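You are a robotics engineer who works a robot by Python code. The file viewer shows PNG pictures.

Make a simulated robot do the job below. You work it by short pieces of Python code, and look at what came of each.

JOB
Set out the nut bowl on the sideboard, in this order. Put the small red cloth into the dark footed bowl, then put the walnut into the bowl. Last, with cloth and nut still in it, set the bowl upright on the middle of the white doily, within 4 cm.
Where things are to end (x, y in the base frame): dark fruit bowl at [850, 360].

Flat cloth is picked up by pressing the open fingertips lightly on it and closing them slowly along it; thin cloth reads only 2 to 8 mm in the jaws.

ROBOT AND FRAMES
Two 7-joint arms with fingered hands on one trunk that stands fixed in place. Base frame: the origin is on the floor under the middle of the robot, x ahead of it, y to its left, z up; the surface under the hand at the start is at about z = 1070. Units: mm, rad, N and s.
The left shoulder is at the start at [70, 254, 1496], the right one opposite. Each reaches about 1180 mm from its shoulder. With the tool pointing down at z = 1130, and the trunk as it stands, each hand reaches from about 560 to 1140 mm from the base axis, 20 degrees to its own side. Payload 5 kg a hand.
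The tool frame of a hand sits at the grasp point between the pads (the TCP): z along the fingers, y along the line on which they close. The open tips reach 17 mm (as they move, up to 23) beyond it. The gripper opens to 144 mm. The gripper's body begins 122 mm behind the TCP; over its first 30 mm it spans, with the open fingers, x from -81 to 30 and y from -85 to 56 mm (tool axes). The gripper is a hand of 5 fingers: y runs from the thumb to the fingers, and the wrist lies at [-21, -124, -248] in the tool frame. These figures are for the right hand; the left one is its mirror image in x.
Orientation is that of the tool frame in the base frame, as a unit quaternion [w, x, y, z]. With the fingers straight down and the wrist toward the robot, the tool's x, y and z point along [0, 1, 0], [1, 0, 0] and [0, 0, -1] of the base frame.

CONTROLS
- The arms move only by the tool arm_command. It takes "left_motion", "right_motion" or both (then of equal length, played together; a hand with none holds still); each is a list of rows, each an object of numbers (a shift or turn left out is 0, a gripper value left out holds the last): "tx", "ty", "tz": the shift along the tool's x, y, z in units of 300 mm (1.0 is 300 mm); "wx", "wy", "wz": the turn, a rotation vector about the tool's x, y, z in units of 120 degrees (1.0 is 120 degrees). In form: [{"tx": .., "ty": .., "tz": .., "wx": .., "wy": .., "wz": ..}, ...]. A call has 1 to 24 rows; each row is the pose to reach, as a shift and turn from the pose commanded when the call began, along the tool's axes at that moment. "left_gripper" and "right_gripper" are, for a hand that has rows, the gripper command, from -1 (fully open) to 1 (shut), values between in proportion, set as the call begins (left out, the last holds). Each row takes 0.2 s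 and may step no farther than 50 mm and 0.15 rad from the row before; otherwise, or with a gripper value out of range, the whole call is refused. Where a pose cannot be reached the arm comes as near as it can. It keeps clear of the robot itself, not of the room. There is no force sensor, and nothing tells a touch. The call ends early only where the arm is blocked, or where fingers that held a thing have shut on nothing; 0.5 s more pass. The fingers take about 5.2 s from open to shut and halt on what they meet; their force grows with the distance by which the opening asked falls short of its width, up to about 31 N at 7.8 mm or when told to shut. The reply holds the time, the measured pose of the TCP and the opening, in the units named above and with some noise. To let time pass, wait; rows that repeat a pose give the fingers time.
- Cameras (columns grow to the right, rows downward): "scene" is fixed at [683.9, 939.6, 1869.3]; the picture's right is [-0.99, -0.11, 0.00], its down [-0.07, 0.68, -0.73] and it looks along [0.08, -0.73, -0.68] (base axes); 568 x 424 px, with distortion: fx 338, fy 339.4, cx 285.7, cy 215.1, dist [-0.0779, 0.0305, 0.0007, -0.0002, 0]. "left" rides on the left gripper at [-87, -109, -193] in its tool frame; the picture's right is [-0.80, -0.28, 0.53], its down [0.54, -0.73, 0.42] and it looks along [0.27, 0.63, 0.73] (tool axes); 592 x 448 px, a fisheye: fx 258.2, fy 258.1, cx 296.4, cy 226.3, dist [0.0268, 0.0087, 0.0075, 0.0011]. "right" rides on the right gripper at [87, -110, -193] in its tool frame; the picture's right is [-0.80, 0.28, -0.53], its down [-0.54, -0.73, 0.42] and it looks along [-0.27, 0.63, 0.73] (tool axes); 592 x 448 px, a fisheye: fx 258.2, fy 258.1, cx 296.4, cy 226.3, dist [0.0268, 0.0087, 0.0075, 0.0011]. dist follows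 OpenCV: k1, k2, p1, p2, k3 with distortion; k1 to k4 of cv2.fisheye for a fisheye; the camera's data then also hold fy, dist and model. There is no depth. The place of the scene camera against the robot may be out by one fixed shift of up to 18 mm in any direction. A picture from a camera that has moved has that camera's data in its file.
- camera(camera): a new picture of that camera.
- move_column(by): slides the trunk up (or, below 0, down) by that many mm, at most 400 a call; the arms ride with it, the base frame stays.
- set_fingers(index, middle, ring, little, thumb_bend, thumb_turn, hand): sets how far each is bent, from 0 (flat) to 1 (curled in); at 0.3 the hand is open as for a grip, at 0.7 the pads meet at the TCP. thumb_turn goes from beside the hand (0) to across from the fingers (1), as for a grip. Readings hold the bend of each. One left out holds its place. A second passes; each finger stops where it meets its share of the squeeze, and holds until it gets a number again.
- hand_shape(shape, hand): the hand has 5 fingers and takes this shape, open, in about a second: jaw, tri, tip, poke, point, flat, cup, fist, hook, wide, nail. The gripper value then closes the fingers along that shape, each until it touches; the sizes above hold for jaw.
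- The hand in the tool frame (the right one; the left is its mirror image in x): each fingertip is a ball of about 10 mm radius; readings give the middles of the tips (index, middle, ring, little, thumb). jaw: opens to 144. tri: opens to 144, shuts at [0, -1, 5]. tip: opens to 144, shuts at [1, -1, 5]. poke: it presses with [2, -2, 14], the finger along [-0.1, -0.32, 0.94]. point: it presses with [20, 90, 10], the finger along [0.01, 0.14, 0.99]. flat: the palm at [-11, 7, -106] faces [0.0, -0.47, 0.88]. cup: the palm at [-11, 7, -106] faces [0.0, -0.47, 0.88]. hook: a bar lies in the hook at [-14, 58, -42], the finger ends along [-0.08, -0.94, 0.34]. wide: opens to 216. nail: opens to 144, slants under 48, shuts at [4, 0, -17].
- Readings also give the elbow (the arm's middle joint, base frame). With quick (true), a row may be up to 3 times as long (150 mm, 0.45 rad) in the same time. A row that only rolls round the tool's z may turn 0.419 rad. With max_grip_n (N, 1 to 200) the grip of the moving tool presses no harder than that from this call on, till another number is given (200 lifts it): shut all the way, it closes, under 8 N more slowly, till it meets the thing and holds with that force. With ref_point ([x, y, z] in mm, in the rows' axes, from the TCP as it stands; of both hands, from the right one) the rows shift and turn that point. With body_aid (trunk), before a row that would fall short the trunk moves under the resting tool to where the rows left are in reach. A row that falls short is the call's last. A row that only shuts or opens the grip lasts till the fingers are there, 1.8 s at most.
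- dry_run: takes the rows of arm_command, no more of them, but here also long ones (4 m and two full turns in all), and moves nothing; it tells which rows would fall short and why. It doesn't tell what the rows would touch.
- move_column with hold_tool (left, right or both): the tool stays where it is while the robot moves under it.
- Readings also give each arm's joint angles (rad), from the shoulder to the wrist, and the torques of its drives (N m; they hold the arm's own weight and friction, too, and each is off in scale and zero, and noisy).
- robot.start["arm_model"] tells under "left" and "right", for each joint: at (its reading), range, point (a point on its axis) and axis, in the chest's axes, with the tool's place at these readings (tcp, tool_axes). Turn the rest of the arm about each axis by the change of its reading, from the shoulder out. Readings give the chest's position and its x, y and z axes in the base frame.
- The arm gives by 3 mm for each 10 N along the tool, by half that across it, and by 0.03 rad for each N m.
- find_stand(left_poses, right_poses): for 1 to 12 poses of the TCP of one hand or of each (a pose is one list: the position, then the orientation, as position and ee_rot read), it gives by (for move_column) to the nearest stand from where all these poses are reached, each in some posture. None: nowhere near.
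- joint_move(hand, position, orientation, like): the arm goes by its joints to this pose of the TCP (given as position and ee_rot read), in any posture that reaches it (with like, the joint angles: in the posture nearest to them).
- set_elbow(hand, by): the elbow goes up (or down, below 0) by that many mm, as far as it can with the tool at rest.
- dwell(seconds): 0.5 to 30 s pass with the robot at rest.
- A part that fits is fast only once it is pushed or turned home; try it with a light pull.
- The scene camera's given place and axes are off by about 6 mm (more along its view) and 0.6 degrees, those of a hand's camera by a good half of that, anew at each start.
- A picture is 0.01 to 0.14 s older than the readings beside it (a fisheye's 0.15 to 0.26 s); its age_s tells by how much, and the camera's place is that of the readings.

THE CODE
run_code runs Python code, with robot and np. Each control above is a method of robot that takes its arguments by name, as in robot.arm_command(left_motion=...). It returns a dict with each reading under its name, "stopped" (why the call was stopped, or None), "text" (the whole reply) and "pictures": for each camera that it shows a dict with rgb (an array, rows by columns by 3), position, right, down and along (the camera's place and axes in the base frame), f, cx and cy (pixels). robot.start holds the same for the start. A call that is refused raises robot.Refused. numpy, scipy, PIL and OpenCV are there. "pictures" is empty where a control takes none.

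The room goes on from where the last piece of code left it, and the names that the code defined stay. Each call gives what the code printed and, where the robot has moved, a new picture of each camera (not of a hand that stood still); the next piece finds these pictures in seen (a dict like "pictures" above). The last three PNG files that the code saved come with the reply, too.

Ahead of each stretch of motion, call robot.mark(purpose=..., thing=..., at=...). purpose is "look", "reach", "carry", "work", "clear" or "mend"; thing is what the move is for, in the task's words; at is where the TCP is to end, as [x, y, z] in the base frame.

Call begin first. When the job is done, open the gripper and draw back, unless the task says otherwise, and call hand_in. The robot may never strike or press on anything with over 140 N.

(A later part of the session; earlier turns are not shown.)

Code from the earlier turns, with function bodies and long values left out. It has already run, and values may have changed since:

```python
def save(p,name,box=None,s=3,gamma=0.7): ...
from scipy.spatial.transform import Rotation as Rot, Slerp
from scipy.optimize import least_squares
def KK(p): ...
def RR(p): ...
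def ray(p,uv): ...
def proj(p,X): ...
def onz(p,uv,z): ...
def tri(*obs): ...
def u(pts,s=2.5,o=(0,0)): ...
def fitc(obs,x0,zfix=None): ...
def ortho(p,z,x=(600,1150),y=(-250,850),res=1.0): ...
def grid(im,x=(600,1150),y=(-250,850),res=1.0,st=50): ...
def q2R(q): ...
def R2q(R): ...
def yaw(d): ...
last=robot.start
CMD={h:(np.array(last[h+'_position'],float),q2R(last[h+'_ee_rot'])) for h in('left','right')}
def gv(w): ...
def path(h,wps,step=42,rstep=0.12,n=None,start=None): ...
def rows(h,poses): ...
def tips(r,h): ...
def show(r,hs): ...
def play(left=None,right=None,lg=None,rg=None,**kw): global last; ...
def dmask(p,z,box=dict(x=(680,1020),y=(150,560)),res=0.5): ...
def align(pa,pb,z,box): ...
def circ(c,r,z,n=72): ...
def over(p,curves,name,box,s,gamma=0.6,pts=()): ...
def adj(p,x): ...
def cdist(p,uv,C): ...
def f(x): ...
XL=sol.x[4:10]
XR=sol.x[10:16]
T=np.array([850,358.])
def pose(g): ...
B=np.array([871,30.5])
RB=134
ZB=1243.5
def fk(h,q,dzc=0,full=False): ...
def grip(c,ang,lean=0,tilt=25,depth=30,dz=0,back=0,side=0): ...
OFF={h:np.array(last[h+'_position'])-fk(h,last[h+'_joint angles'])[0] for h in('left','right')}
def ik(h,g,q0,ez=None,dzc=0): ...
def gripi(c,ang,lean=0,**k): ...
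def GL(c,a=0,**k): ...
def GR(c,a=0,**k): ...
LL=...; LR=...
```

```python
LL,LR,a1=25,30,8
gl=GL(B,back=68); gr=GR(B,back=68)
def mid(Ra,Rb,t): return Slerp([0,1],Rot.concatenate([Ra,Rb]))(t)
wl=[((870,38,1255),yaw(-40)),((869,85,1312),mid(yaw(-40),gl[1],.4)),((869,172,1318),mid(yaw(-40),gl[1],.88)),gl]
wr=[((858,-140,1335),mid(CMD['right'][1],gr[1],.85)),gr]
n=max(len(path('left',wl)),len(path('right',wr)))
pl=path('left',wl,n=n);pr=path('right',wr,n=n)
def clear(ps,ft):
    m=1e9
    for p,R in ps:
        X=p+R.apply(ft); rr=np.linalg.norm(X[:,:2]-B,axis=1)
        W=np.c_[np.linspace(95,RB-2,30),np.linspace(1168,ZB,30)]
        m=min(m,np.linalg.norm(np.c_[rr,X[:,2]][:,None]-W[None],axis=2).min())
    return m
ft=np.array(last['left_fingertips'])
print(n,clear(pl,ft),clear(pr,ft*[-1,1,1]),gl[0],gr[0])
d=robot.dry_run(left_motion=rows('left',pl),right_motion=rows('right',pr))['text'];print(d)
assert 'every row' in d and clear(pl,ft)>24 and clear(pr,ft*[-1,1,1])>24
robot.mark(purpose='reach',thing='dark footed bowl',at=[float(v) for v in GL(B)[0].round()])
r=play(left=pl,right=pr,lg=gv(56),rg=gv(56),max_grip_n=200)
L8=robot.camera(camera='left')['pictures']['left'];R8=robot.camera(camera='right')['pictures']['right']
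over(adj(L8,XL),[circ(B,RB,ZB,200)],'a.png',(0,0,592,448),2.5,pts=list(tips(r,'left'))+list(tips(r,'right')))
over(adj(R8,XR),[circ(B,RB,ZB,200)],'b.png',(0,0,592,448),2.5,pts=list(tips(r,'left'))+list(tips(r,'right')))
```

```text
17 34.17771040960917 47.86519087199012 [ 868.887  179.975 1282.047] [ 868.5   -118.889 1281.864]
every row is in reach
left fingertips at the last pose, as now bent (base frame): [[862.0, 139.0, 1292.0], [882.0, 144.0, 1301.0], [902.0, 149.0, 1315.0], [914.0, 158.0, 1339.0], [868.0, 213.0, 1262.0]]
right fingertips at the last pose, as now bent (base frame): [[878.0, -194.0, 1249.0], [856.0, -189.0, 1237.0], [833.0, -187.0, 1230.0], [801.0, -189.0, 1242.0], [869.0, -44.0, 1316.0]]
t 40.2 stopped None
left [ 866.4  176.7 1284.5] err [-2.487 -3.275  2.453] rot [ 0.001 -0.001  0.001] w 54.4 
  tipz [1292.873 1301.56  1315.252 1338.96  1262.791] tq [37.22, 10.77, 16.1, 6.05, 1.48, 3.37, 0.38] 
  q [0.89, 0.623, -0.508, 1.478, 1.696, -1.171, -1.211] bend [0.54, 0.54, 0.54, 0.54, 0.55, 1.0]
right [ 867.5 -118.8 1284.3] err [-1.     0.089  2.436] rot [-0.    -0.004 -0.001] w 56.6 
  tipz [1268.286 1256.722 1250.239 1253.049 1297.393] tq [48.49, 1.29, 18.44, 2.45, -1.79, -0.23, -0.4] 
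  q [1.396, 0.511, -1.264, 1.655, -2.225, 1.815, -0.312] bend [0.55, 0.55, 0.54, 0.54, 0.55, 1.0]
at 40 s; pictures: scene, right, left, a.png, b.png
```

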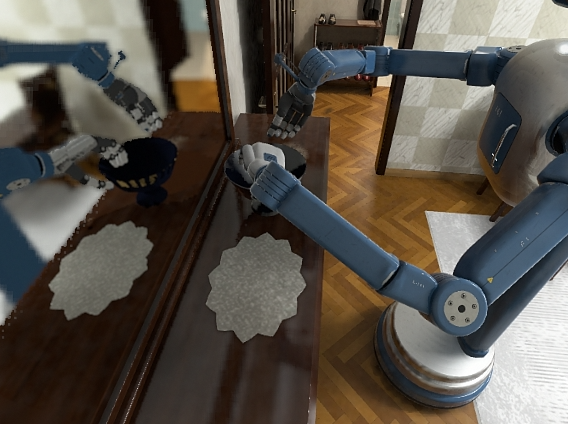

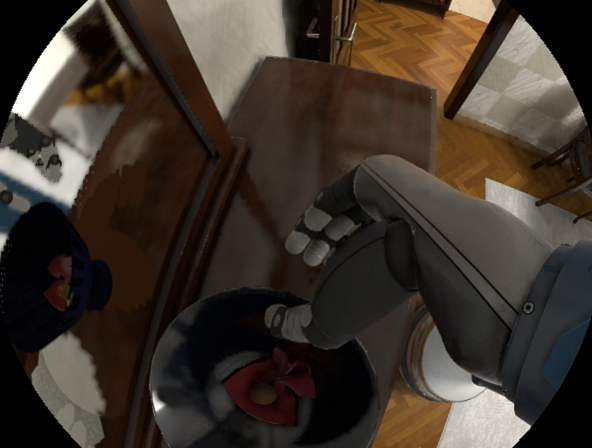

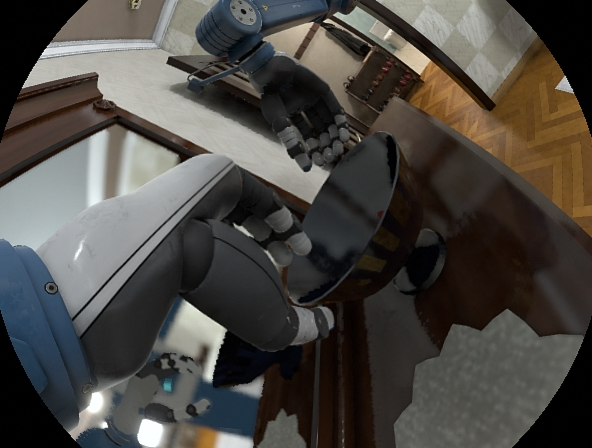

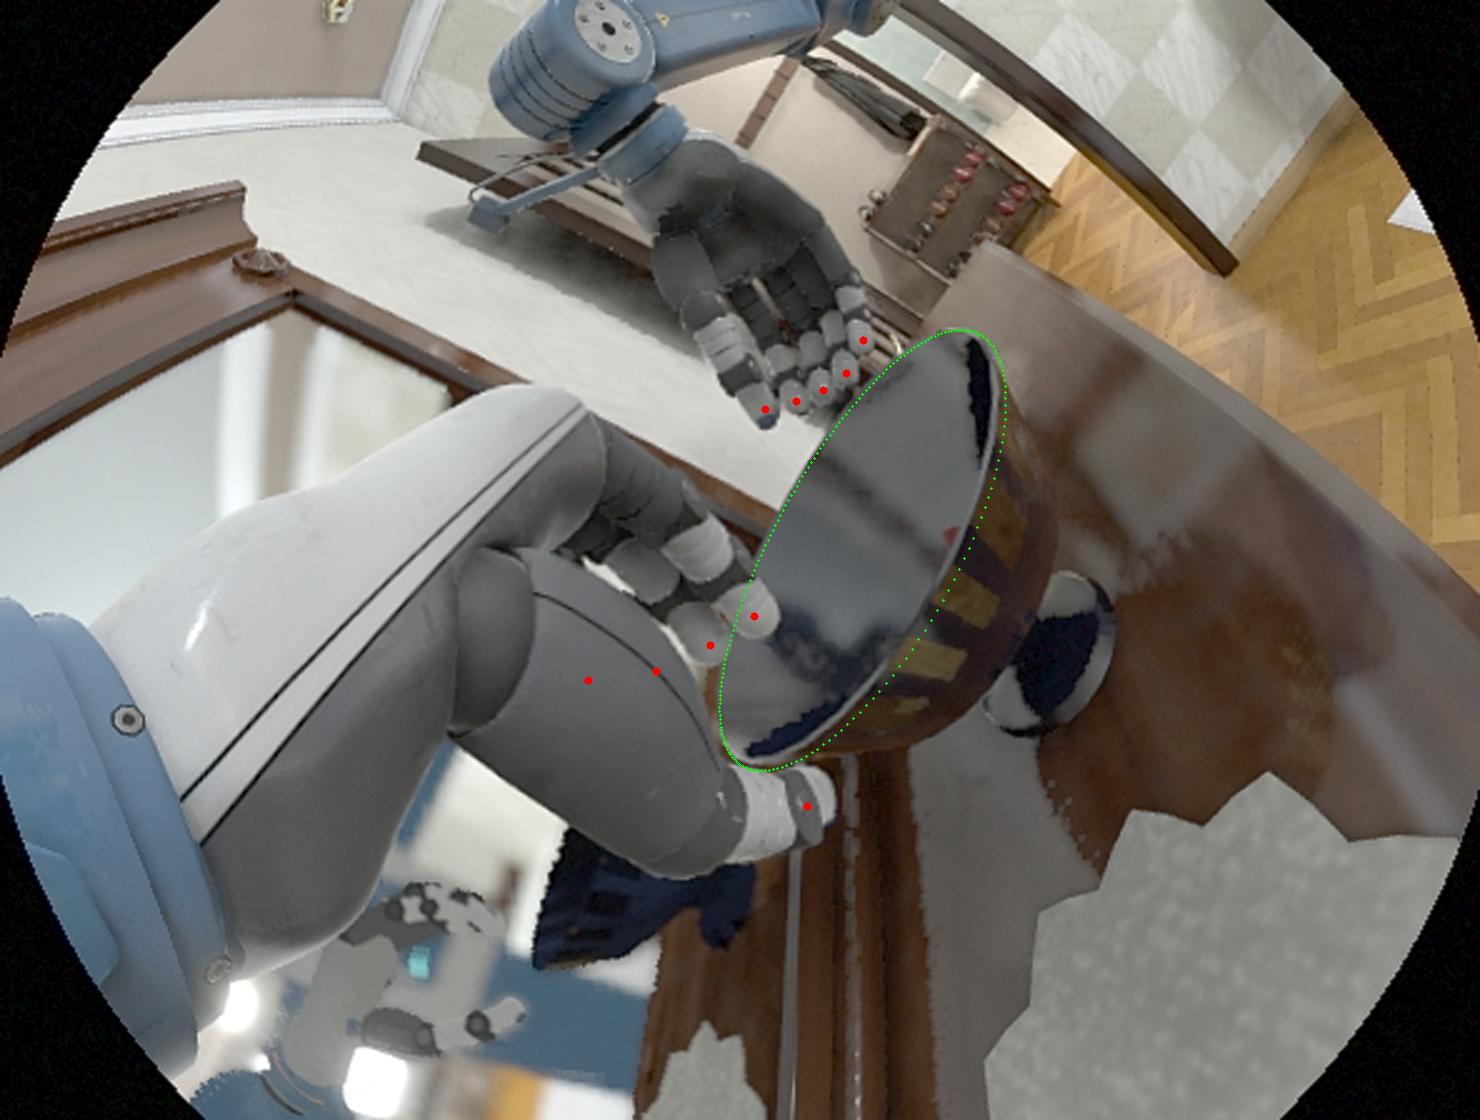

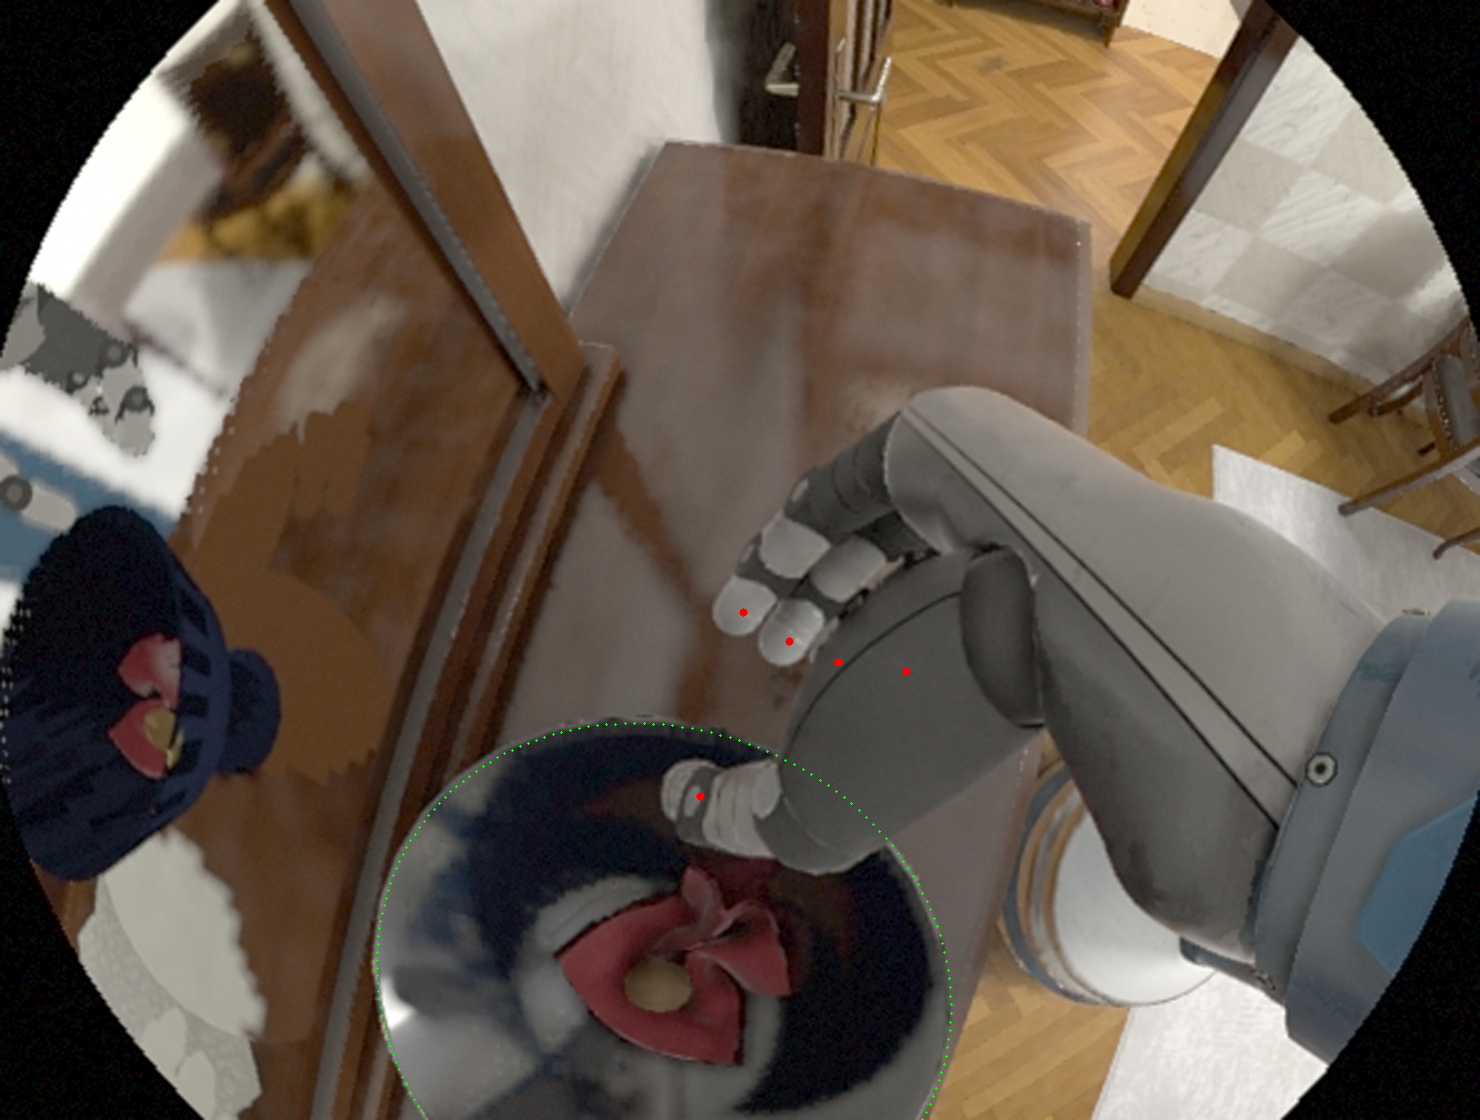

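```python
rl=u([(955,328),(985,340),(1000,390),(995,460),(965,540),(925,615),(880,682),(830,735),(770,767),(735,758),(850,403),(900,355),(790,495)])
rr=u([(376,960),(390,870),(440,790),(520,738),(640,715),(740,735),(900,855),(940,930),(948,1000),(935,1085),(392,1060)])
def f(x):
    C=circ(x[:2],x[2],x[3],1500); return np.r_[cdist(adj(L8,XL),rl,C),cdist(adj(R8,XR),rr,C)]
s=least_squares(f,[871,30,134,1244]);print(s.x,np.std(s.fun))
assert np.abs(s.x-[871,30,134,1244]).max()<5
B=s.x[:2];RB=s.x[2];ZB=s.x[3]
EL=np.array([2,2,-2.]);ER=np.array([1,0,-2.])
def cL(*a,**k): p,R=GL(*a,depth=32,**k); return p+EL,R
def cR(*a,**k): p,R=GR(*a,depth=32,**k); return p+ER,R
bs=(62,48,32,17,6,0)
r=play(left=[cL(B,back=b) for b in bs],right=[cR(B,back=b) for b in bs],lg=gv(34),rg=gv(34))
tq0={h:np.array(r[h+'_joint torques']) for h in CMD}
def radial(r,c=None):
    c=B if c is None else c
    for h in CMD:
        X=tips(r,h); rr=np.linalg.norm(X[:,:2]-c,axis=1); w=np.radians(25)
        print(h,'off wall',(rr-(RB-2.5))*np.cos(w)-(X[:,2]-ZB)*np.sin(w),'depth',-(rr-(RB-2.5))*np.sin(w)-(X[:,2]-ZB)*np.cos(w))
radial(r)
L9=robot.camera(camera='left')['pictures']['left'];R9=robot.camera(camera='right')['pictures']['right']
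over(adj(L9,XL),[circ(B,RB,ZB,200)],'a.png',(180,60,480,380),3.5)
over(adj(R9,XR),[circ(B,RB,ZB,200)],'b.png',(110,150,450,448),3.5)
```

```text
[ 872.812   27.947  134.262 1244.55 ] 0.5840865856153252
t 42.3 stopped None
left [ 870.2  147.8 1218.9] err [-2.499 -2.3    1.245] rot [ 0.001 -0.001  0.001] w 35.5 
  tipz [1223.217 1231.371 1244.98  1269.05  1203.549] tq [37.7, 9.6, 15.6, 7.34, 1.49, 3.09, 0.39] 
  q [0.82, 0.574, -0.527, 1.454, 1.656, -1.11, -1.272] bend [0.61, 0.6, 0.6, 0.6, 0.6, 1.0]
right [ 870.7  -94.1 1218.7] err [-0.612 -1.979  1.227] rot [-0.    -0.004 -0.001] w 33.3 
  tipz [1206.127 1195.741 1188.971 1191.437 1226.648] tq [49.96, 1.57, 18.52, 4.38, -2.09, -0.11, -0.26] 
  q [1.335, 0.469, -1.316, 1.62, -2.285, 1.751, -0.271] bend [0.61, 0.61, 0.61, 0.6, 0.61, 1.0]
left off wall [-26.912 -25.419 -23.771 -22.164  28.754] depth [ 36.088  26.395  10.61  -16.697  31.831]
right off wall [ 29.093  30.439  34.174  44.759 -26.073] depth [28.829 39.661 45.39  37.733 31.911]
at 42 s; pictures: scene, right, left, a.png, b.png
```

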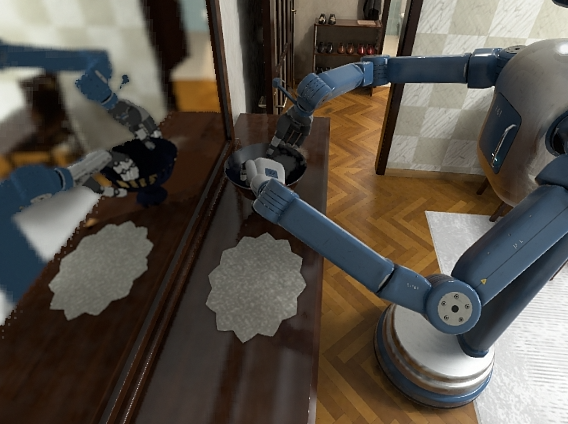

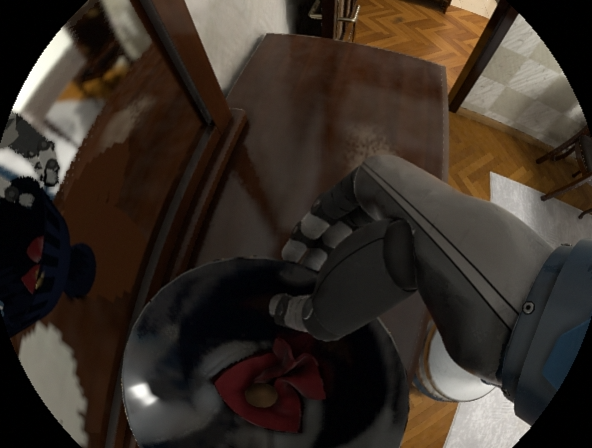

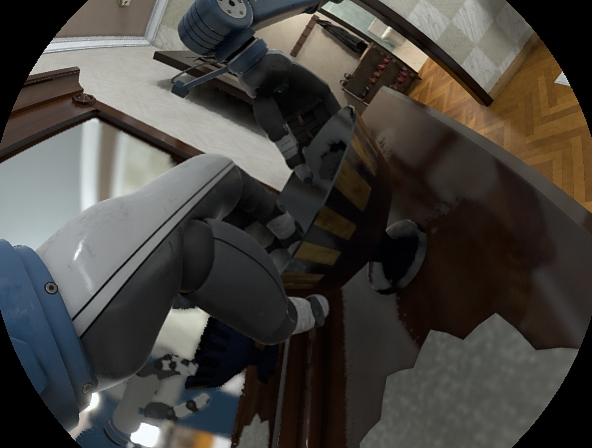

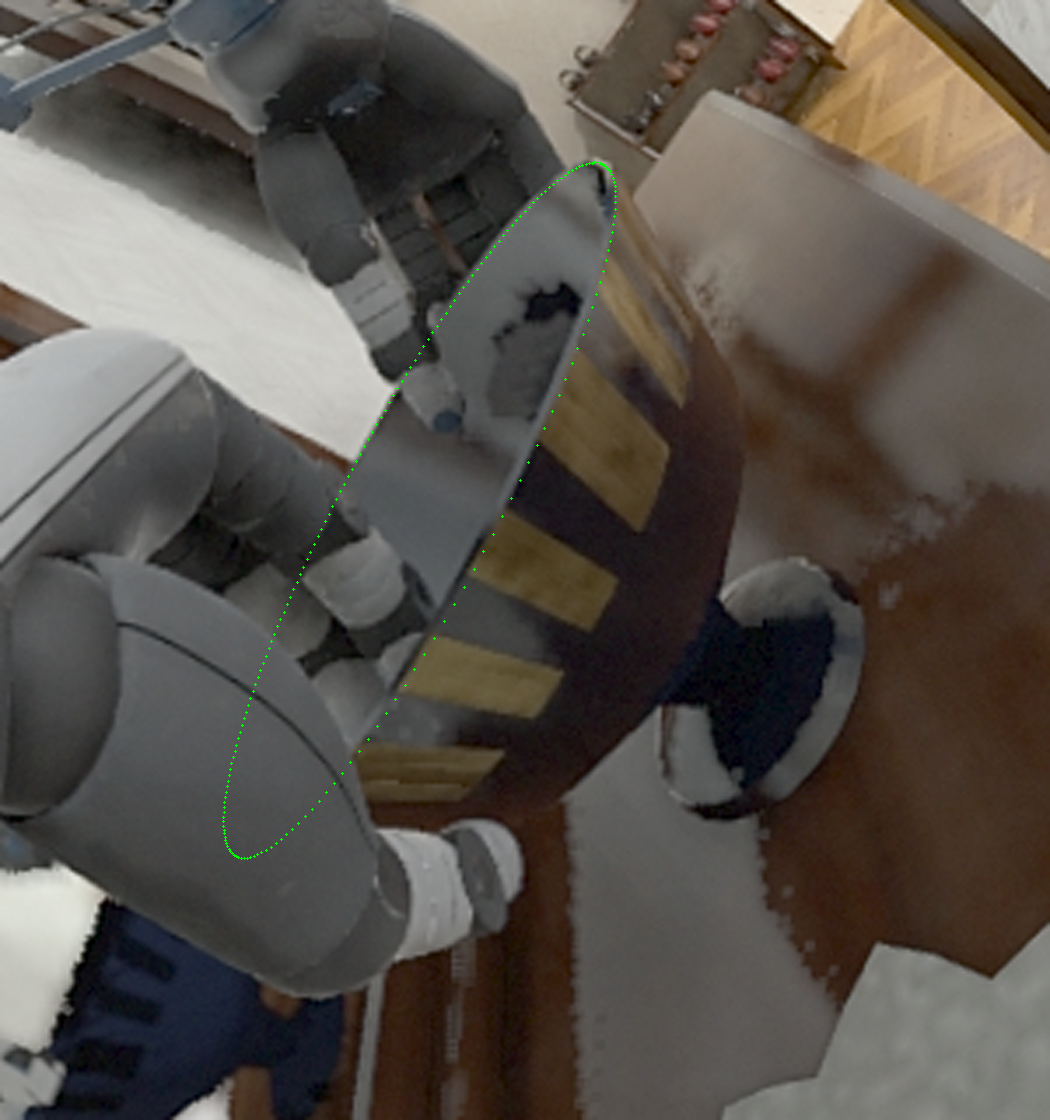

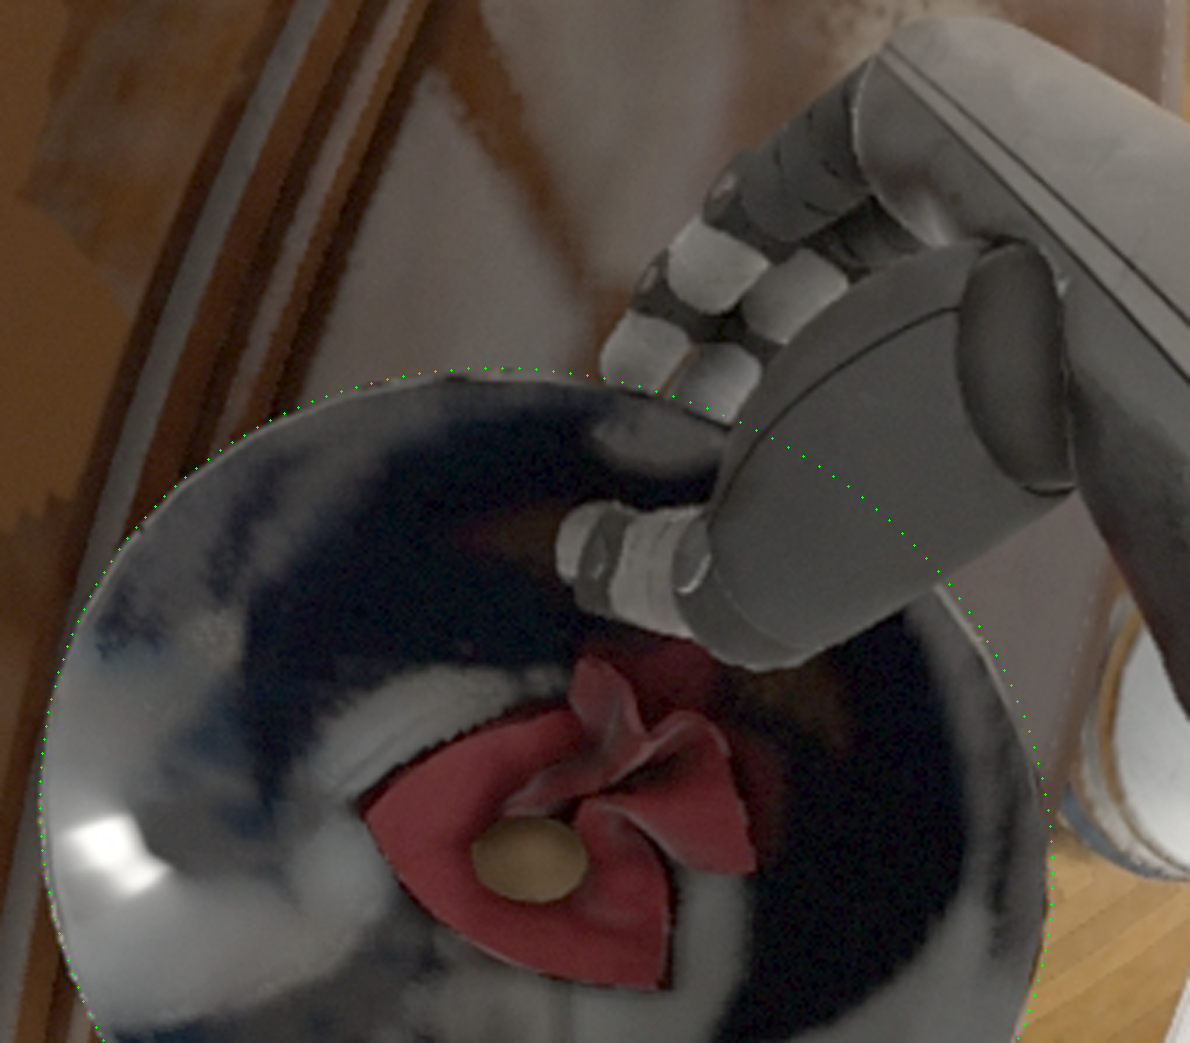

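```python
ER=ER+[0,1.5,0]
r=play(left=[cL(B)],right=[cR(B)],lg=1,rg=1)
radial(r); print(r['left_fingertips'],r['right_fingertips'])
def look2(c,z,pts=()):
    l=robot.camera(camera='left')['pictures']['left'];rr=robot.camera(camera='right')['pictures']['right']
    over(adj(l,XL),[circ(c,RB,ZB+z,200),circ(c,59.5,1071+z)],'a.png',(220,60,592,448),3,pts=pts)
    over(adj(rr,XR),[circ(c,RB,ZB+z,200)],'b.png',(110,150,450,448),3)
    return l,rr
L10,R10=look2(B,0); r_grip=r
```

```text
t 43.0 stopped None
left [ 870.2  146.9 1219.1] err [-2.499 -3.2    1.445] rot [-0.001 -0.004 -0.001] w 25.3 
  tipz [1221.235 1228.339 1242.393 1265.375 1206.641] tq [37.06, 11.33, 15.95, 6.86, 1.14, 2.91, 0.36] 
  q [0.822, 0.572, -0.527, 1.454, 1.656, -1.11, -1.272] bend [0.64, 0.64, 0.64, 0.65, 0.62, 1.0]
right [ 871.1  -91.5 1219.4] err [-0.212 -0.879  1.927] rot [-0.002 -0.004 -0.003] w 20.3 
  tipz [1209.717 1198.009 1192.613 1195.951 1225.416] tq [48.98, 0.69, 18.13, 5.4, -1.96, -0.09, -0.25] 
  q [1.335, 0.464, -1.316, 1.616, -2.286, 1.751, -0.269] bend [0.64, 0.64, 0.64, 0.65, 0.64, 1.0]
left off wall [-21.929 -20.975 -18.071 -15.769  22.34 ] depth [ 35.951  27.669  10.806 -15.624  31.411]
right off wall [ 19.695  20.189  24.337  34.519 -22.922] depth [29.25  41.938 45.959 37.527 31.801]
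[[-7.0, 21.3, 5.1], [14.8, 20.9, 6.5], [39.8, 22.0, 1.7], [59.2, 22.0, -17.2], [0.6, -23.2, 3.5]] [[7.7, 20.0, 6.1], [-16.2, 20.2, 7.0], [-38.7, 20.7, 0.5], [-60.0, 22.6, -17.2], [-0.1, -22.4, 4.3]]
at 43 s; pictures: scene, right, left, a.png, b.png
```

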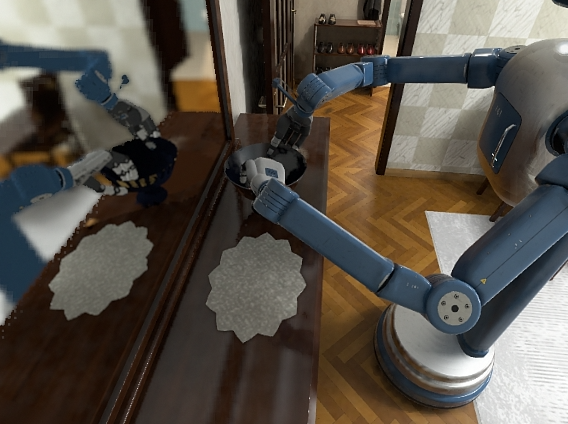

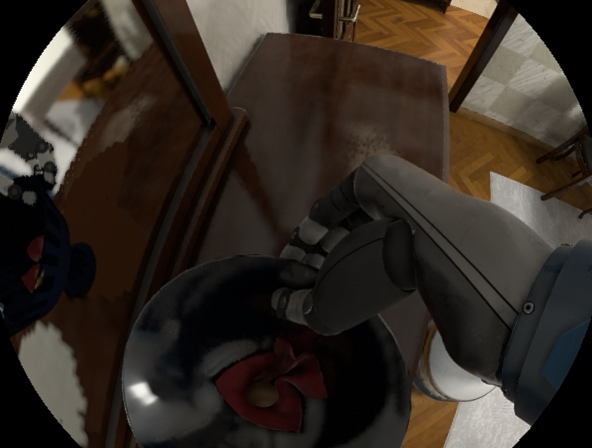

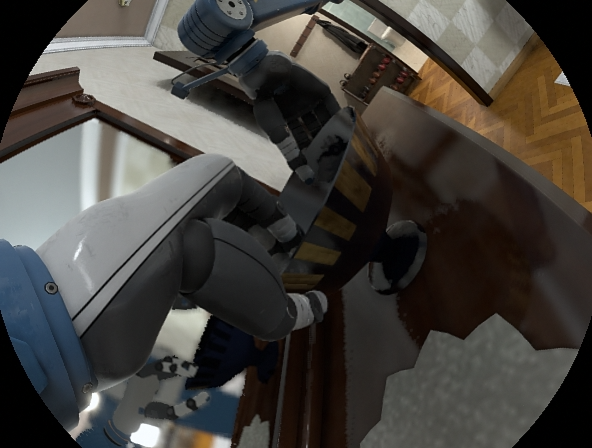

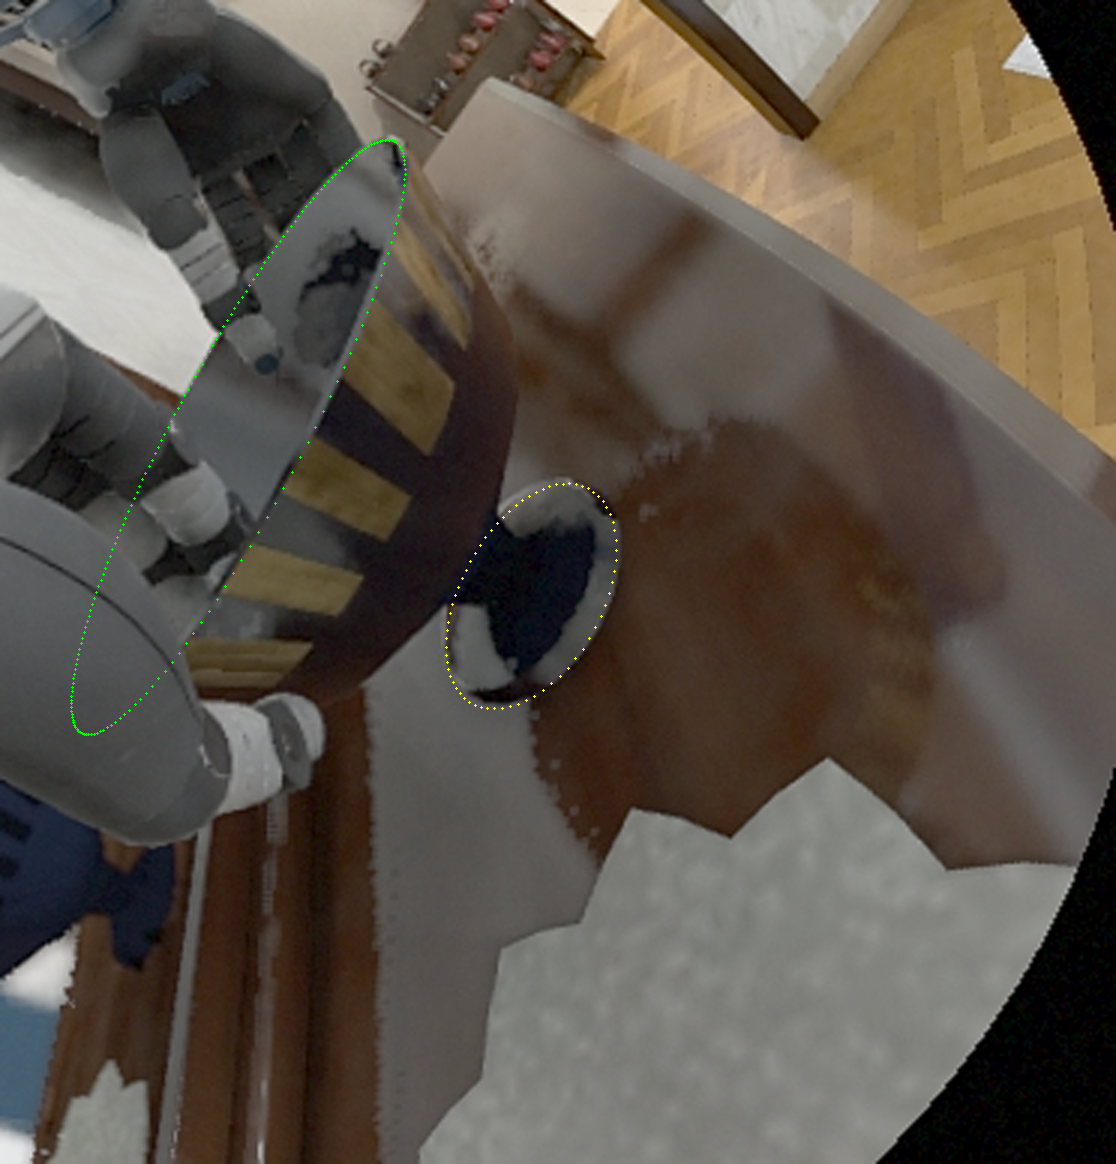

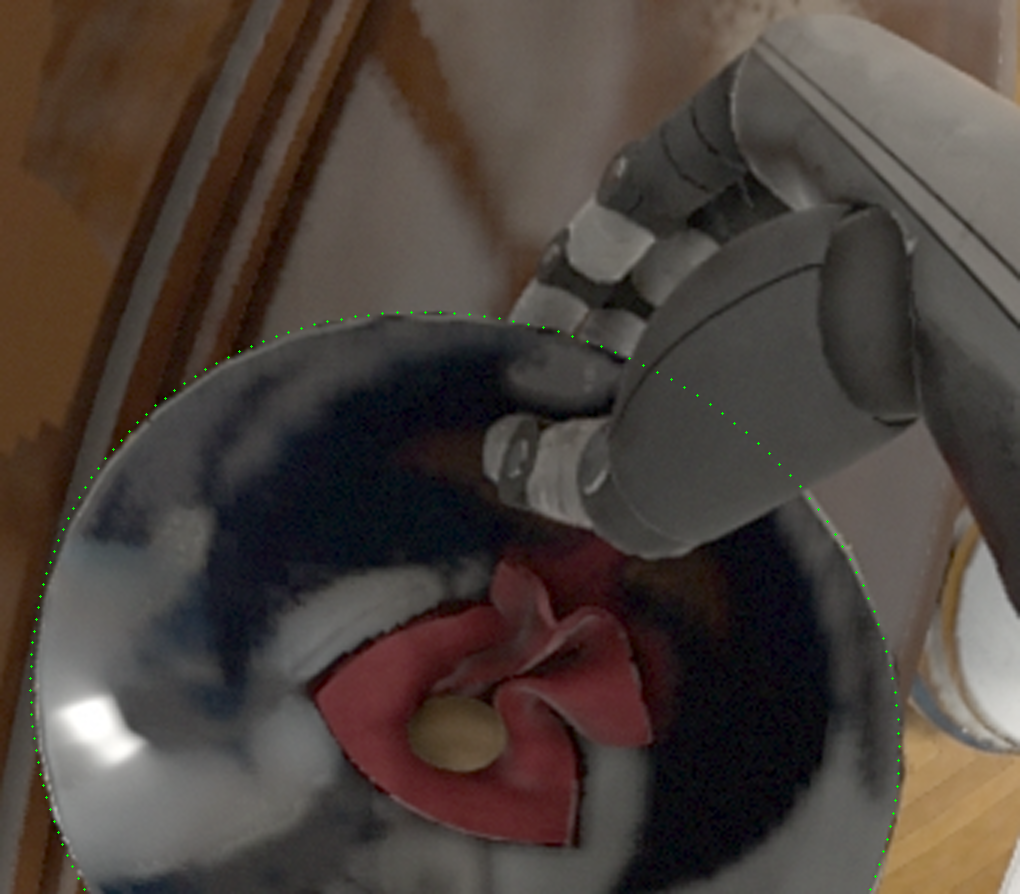

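```python
r=play(left=[cL(B)]*2,right=[cR(B)]*2,lg=1,rg=1)
radial(r); print(r['left_fingertips'],r['right_fingertips'])
L10,R10=look2(B,0); r_grip=r
```

```text
t 45.2 stopped None
left [ 870.1  148.  1219.1] err [-2.599 -2.1    1.445] rot [ 0.    -0.005 -0.007] w 6.0 
  tipz [1215.98  1227.444 1244.025 1261.078 1212.297] tq [39.32, 12.29, 17.9, 7.49, 1.54, 3.78, 0.53] 
  q [0.82, 0.572, -0.527, 1.454, 1.658, -1.112, -1.279] bend [0.7, 0.68, 0.64, 0.7, 0.69, 1.0]
right [ 870.7  -91.  1219.7] err [-0.612 -0.379  2.227] rot [-0.003 -0.005  0.   ] w 0.1 
  tipz [1215.876 1205.778 1201.499 1203.56  1221.394] tq [47.68, 3.1, 18.62, 5.05, -1.83, 0.84, -0.24] 
  q [1.335, 0.463, -1.318, 1.616, -2.288, 1.751, -0.269] bend [0.7, 0.71, 0.71, 0.71, 0.69, 1.0]
left off wall [ -9.262 -13.587 -17.553  -4.509   9.937] depth [ 35.843  25.21    8.765 -16.134  30.954]
right off wall [  5.847   7.272   6.557  19.263 -10.901] depth [28.913 39.389 44.445 36.245 30.633]
[[-9.0, 9.8, 4.6], [16.2, 14.4, 4.9], [39.5, 21.8, -0.5], [61.0, 11.4, -16.5], [0.1, -9.8, 3.3]] [[7.3, 6.8, 5.5], [-15.3, 7.7, 4.7], [-38.4, 2.6, -0.6], [-60.4, 5.8, -17.8], [-0.5, -9.8, 2.8]]
at 45 s; pictures: scene, right, left, a.png, b.png
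```

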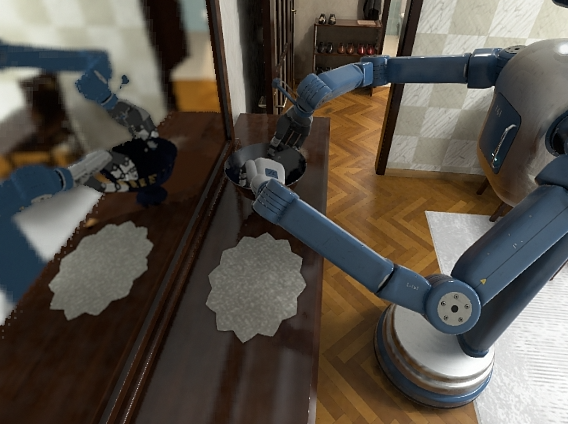

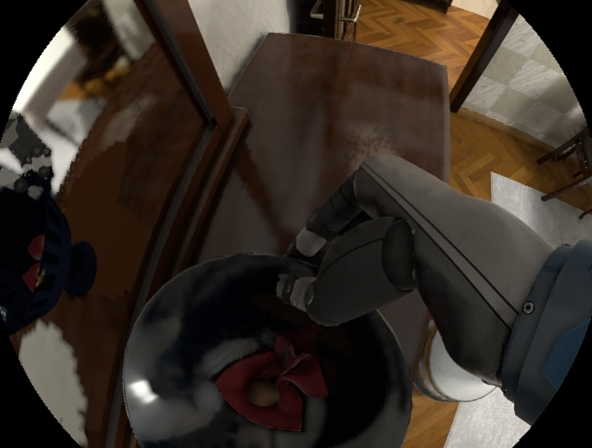

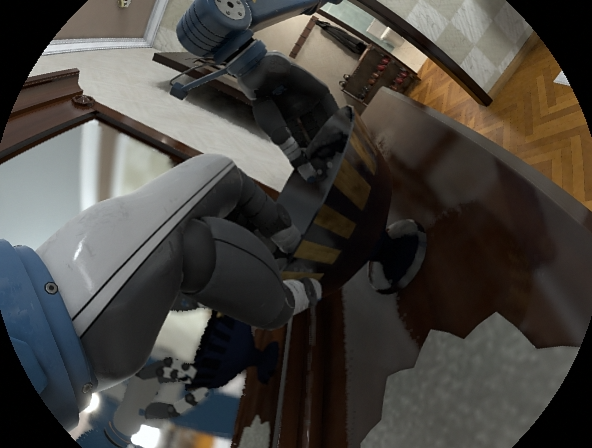

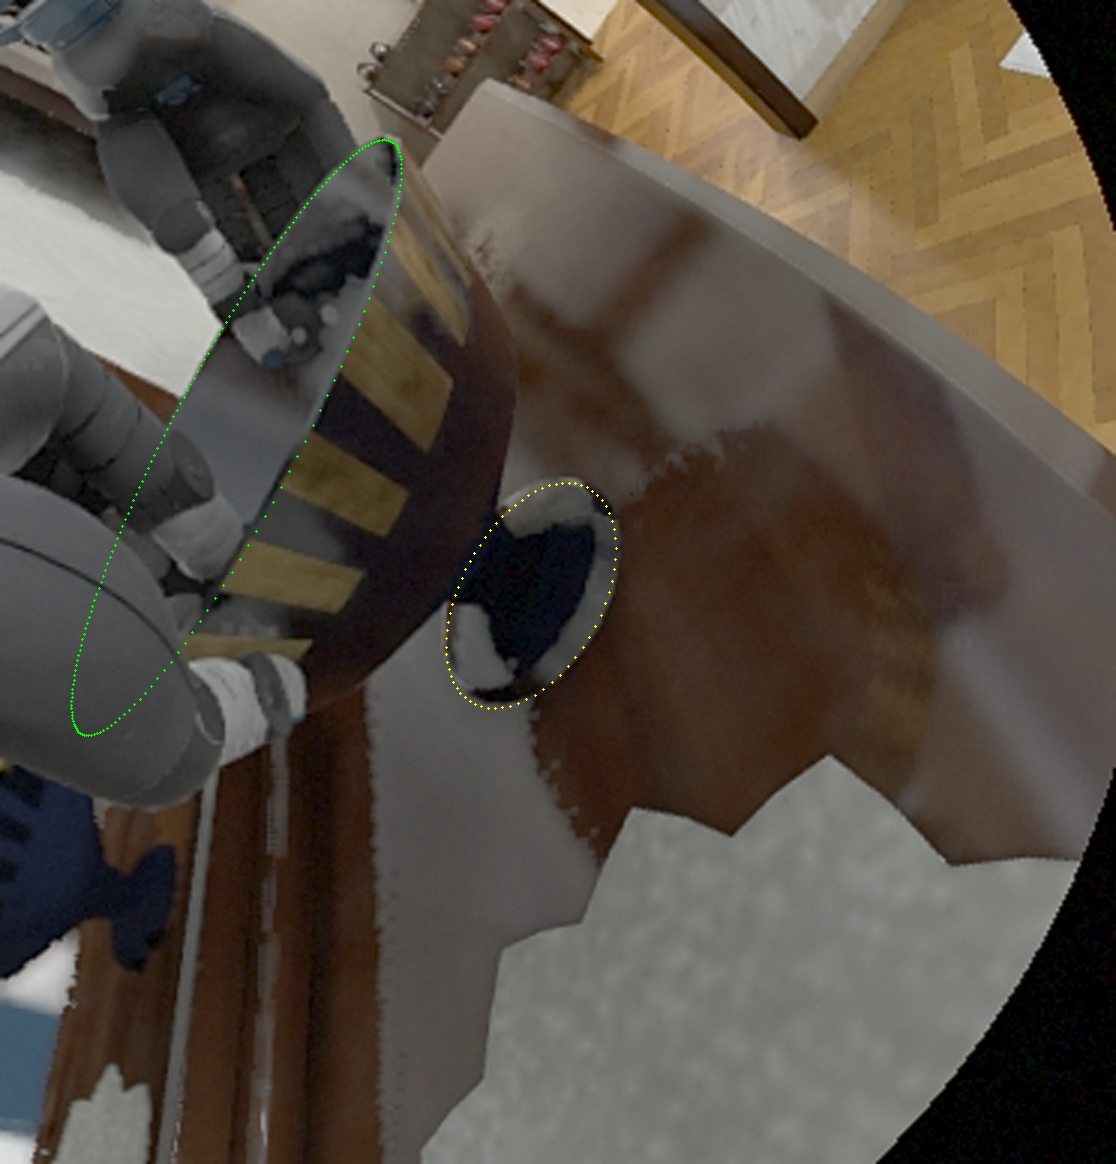

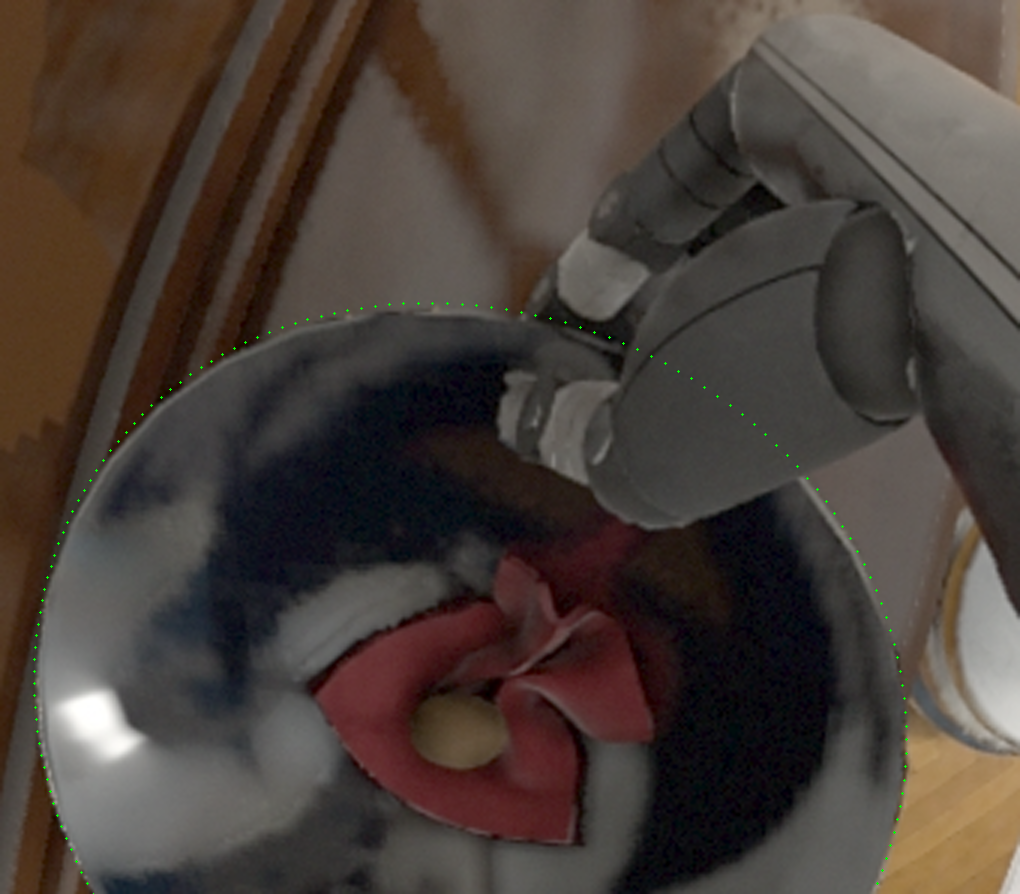

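```python
T=np.array([850.,359.])
robot.mark(purpose='carry',thing='dark footed bowl',at=[float(v) for v in GL(T,a1)[0].round()])
zs=(2,6,12,18,22)
r=play(left=[cL(B,dz=z) for z in zs],right=[cR(B,dz=z) for z in zs])
print(r['left_fingertips'],r['right_fingertips'])
dz=np.mean([r[h+'_position'][2]-r_grip[h+'_position'][2] for h in CMD]);print(dz)
L11,R11=look2(B,dz); r_lift=r
```

```text
t 46.5 stopped None
left [ 868.6  147.8 1240.6] err [-4.099 -2.3    0.945] rot [ 0.002  0.001 -0.008] w 5.9 
  tipz [1237.494 1248.815 1265.277 1282.291 1233.803] tq [40.54, 12.71, 19.85, 7.27, 1.6, 4.57, 0.38] 
  q [0.845, 0.578, -0.525, 1.468, 1.656, -1.129, -1.243] bend [0.7, 0.68, 0.64, 0.7, 0.69, 1.0]
right [ 870.5  -91.3 1238.8] err [-0.812 -0.679 -0.673] rot [-0.002 -0.002 -0.001] w 0.1 
  tipz [1234.951 1224.902 1220.679 1222.801 1240.498] tq [54.37, 1.76, 20.39, 3.3, -3.0, 0.58, -0.25] 
  q [1.358, 0.464, -1.307, 1.621, -2.265, 1.773, -0.276] bend [0.7, 0.71, 0.71, 0.71, 0.69, 1.0]
[[-9.0, 9.8, 4.6], [16.2, 14.4, 4.9], [39.5, 21.8, -0.5], [61.0, 11.4, -16.5], [0.1, -9.8, 3.3]] [[7.3, 6.8, 5.5], [-15.3, 7.7, 4.7], [-38.4, 2.6, -0.6], [-60.4, 5.8, -17.8], [-0.5, -9.8, 2.8]]
20.299999999999955
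at 46 s; pictures: scene, right, left, a.png, b.png
```

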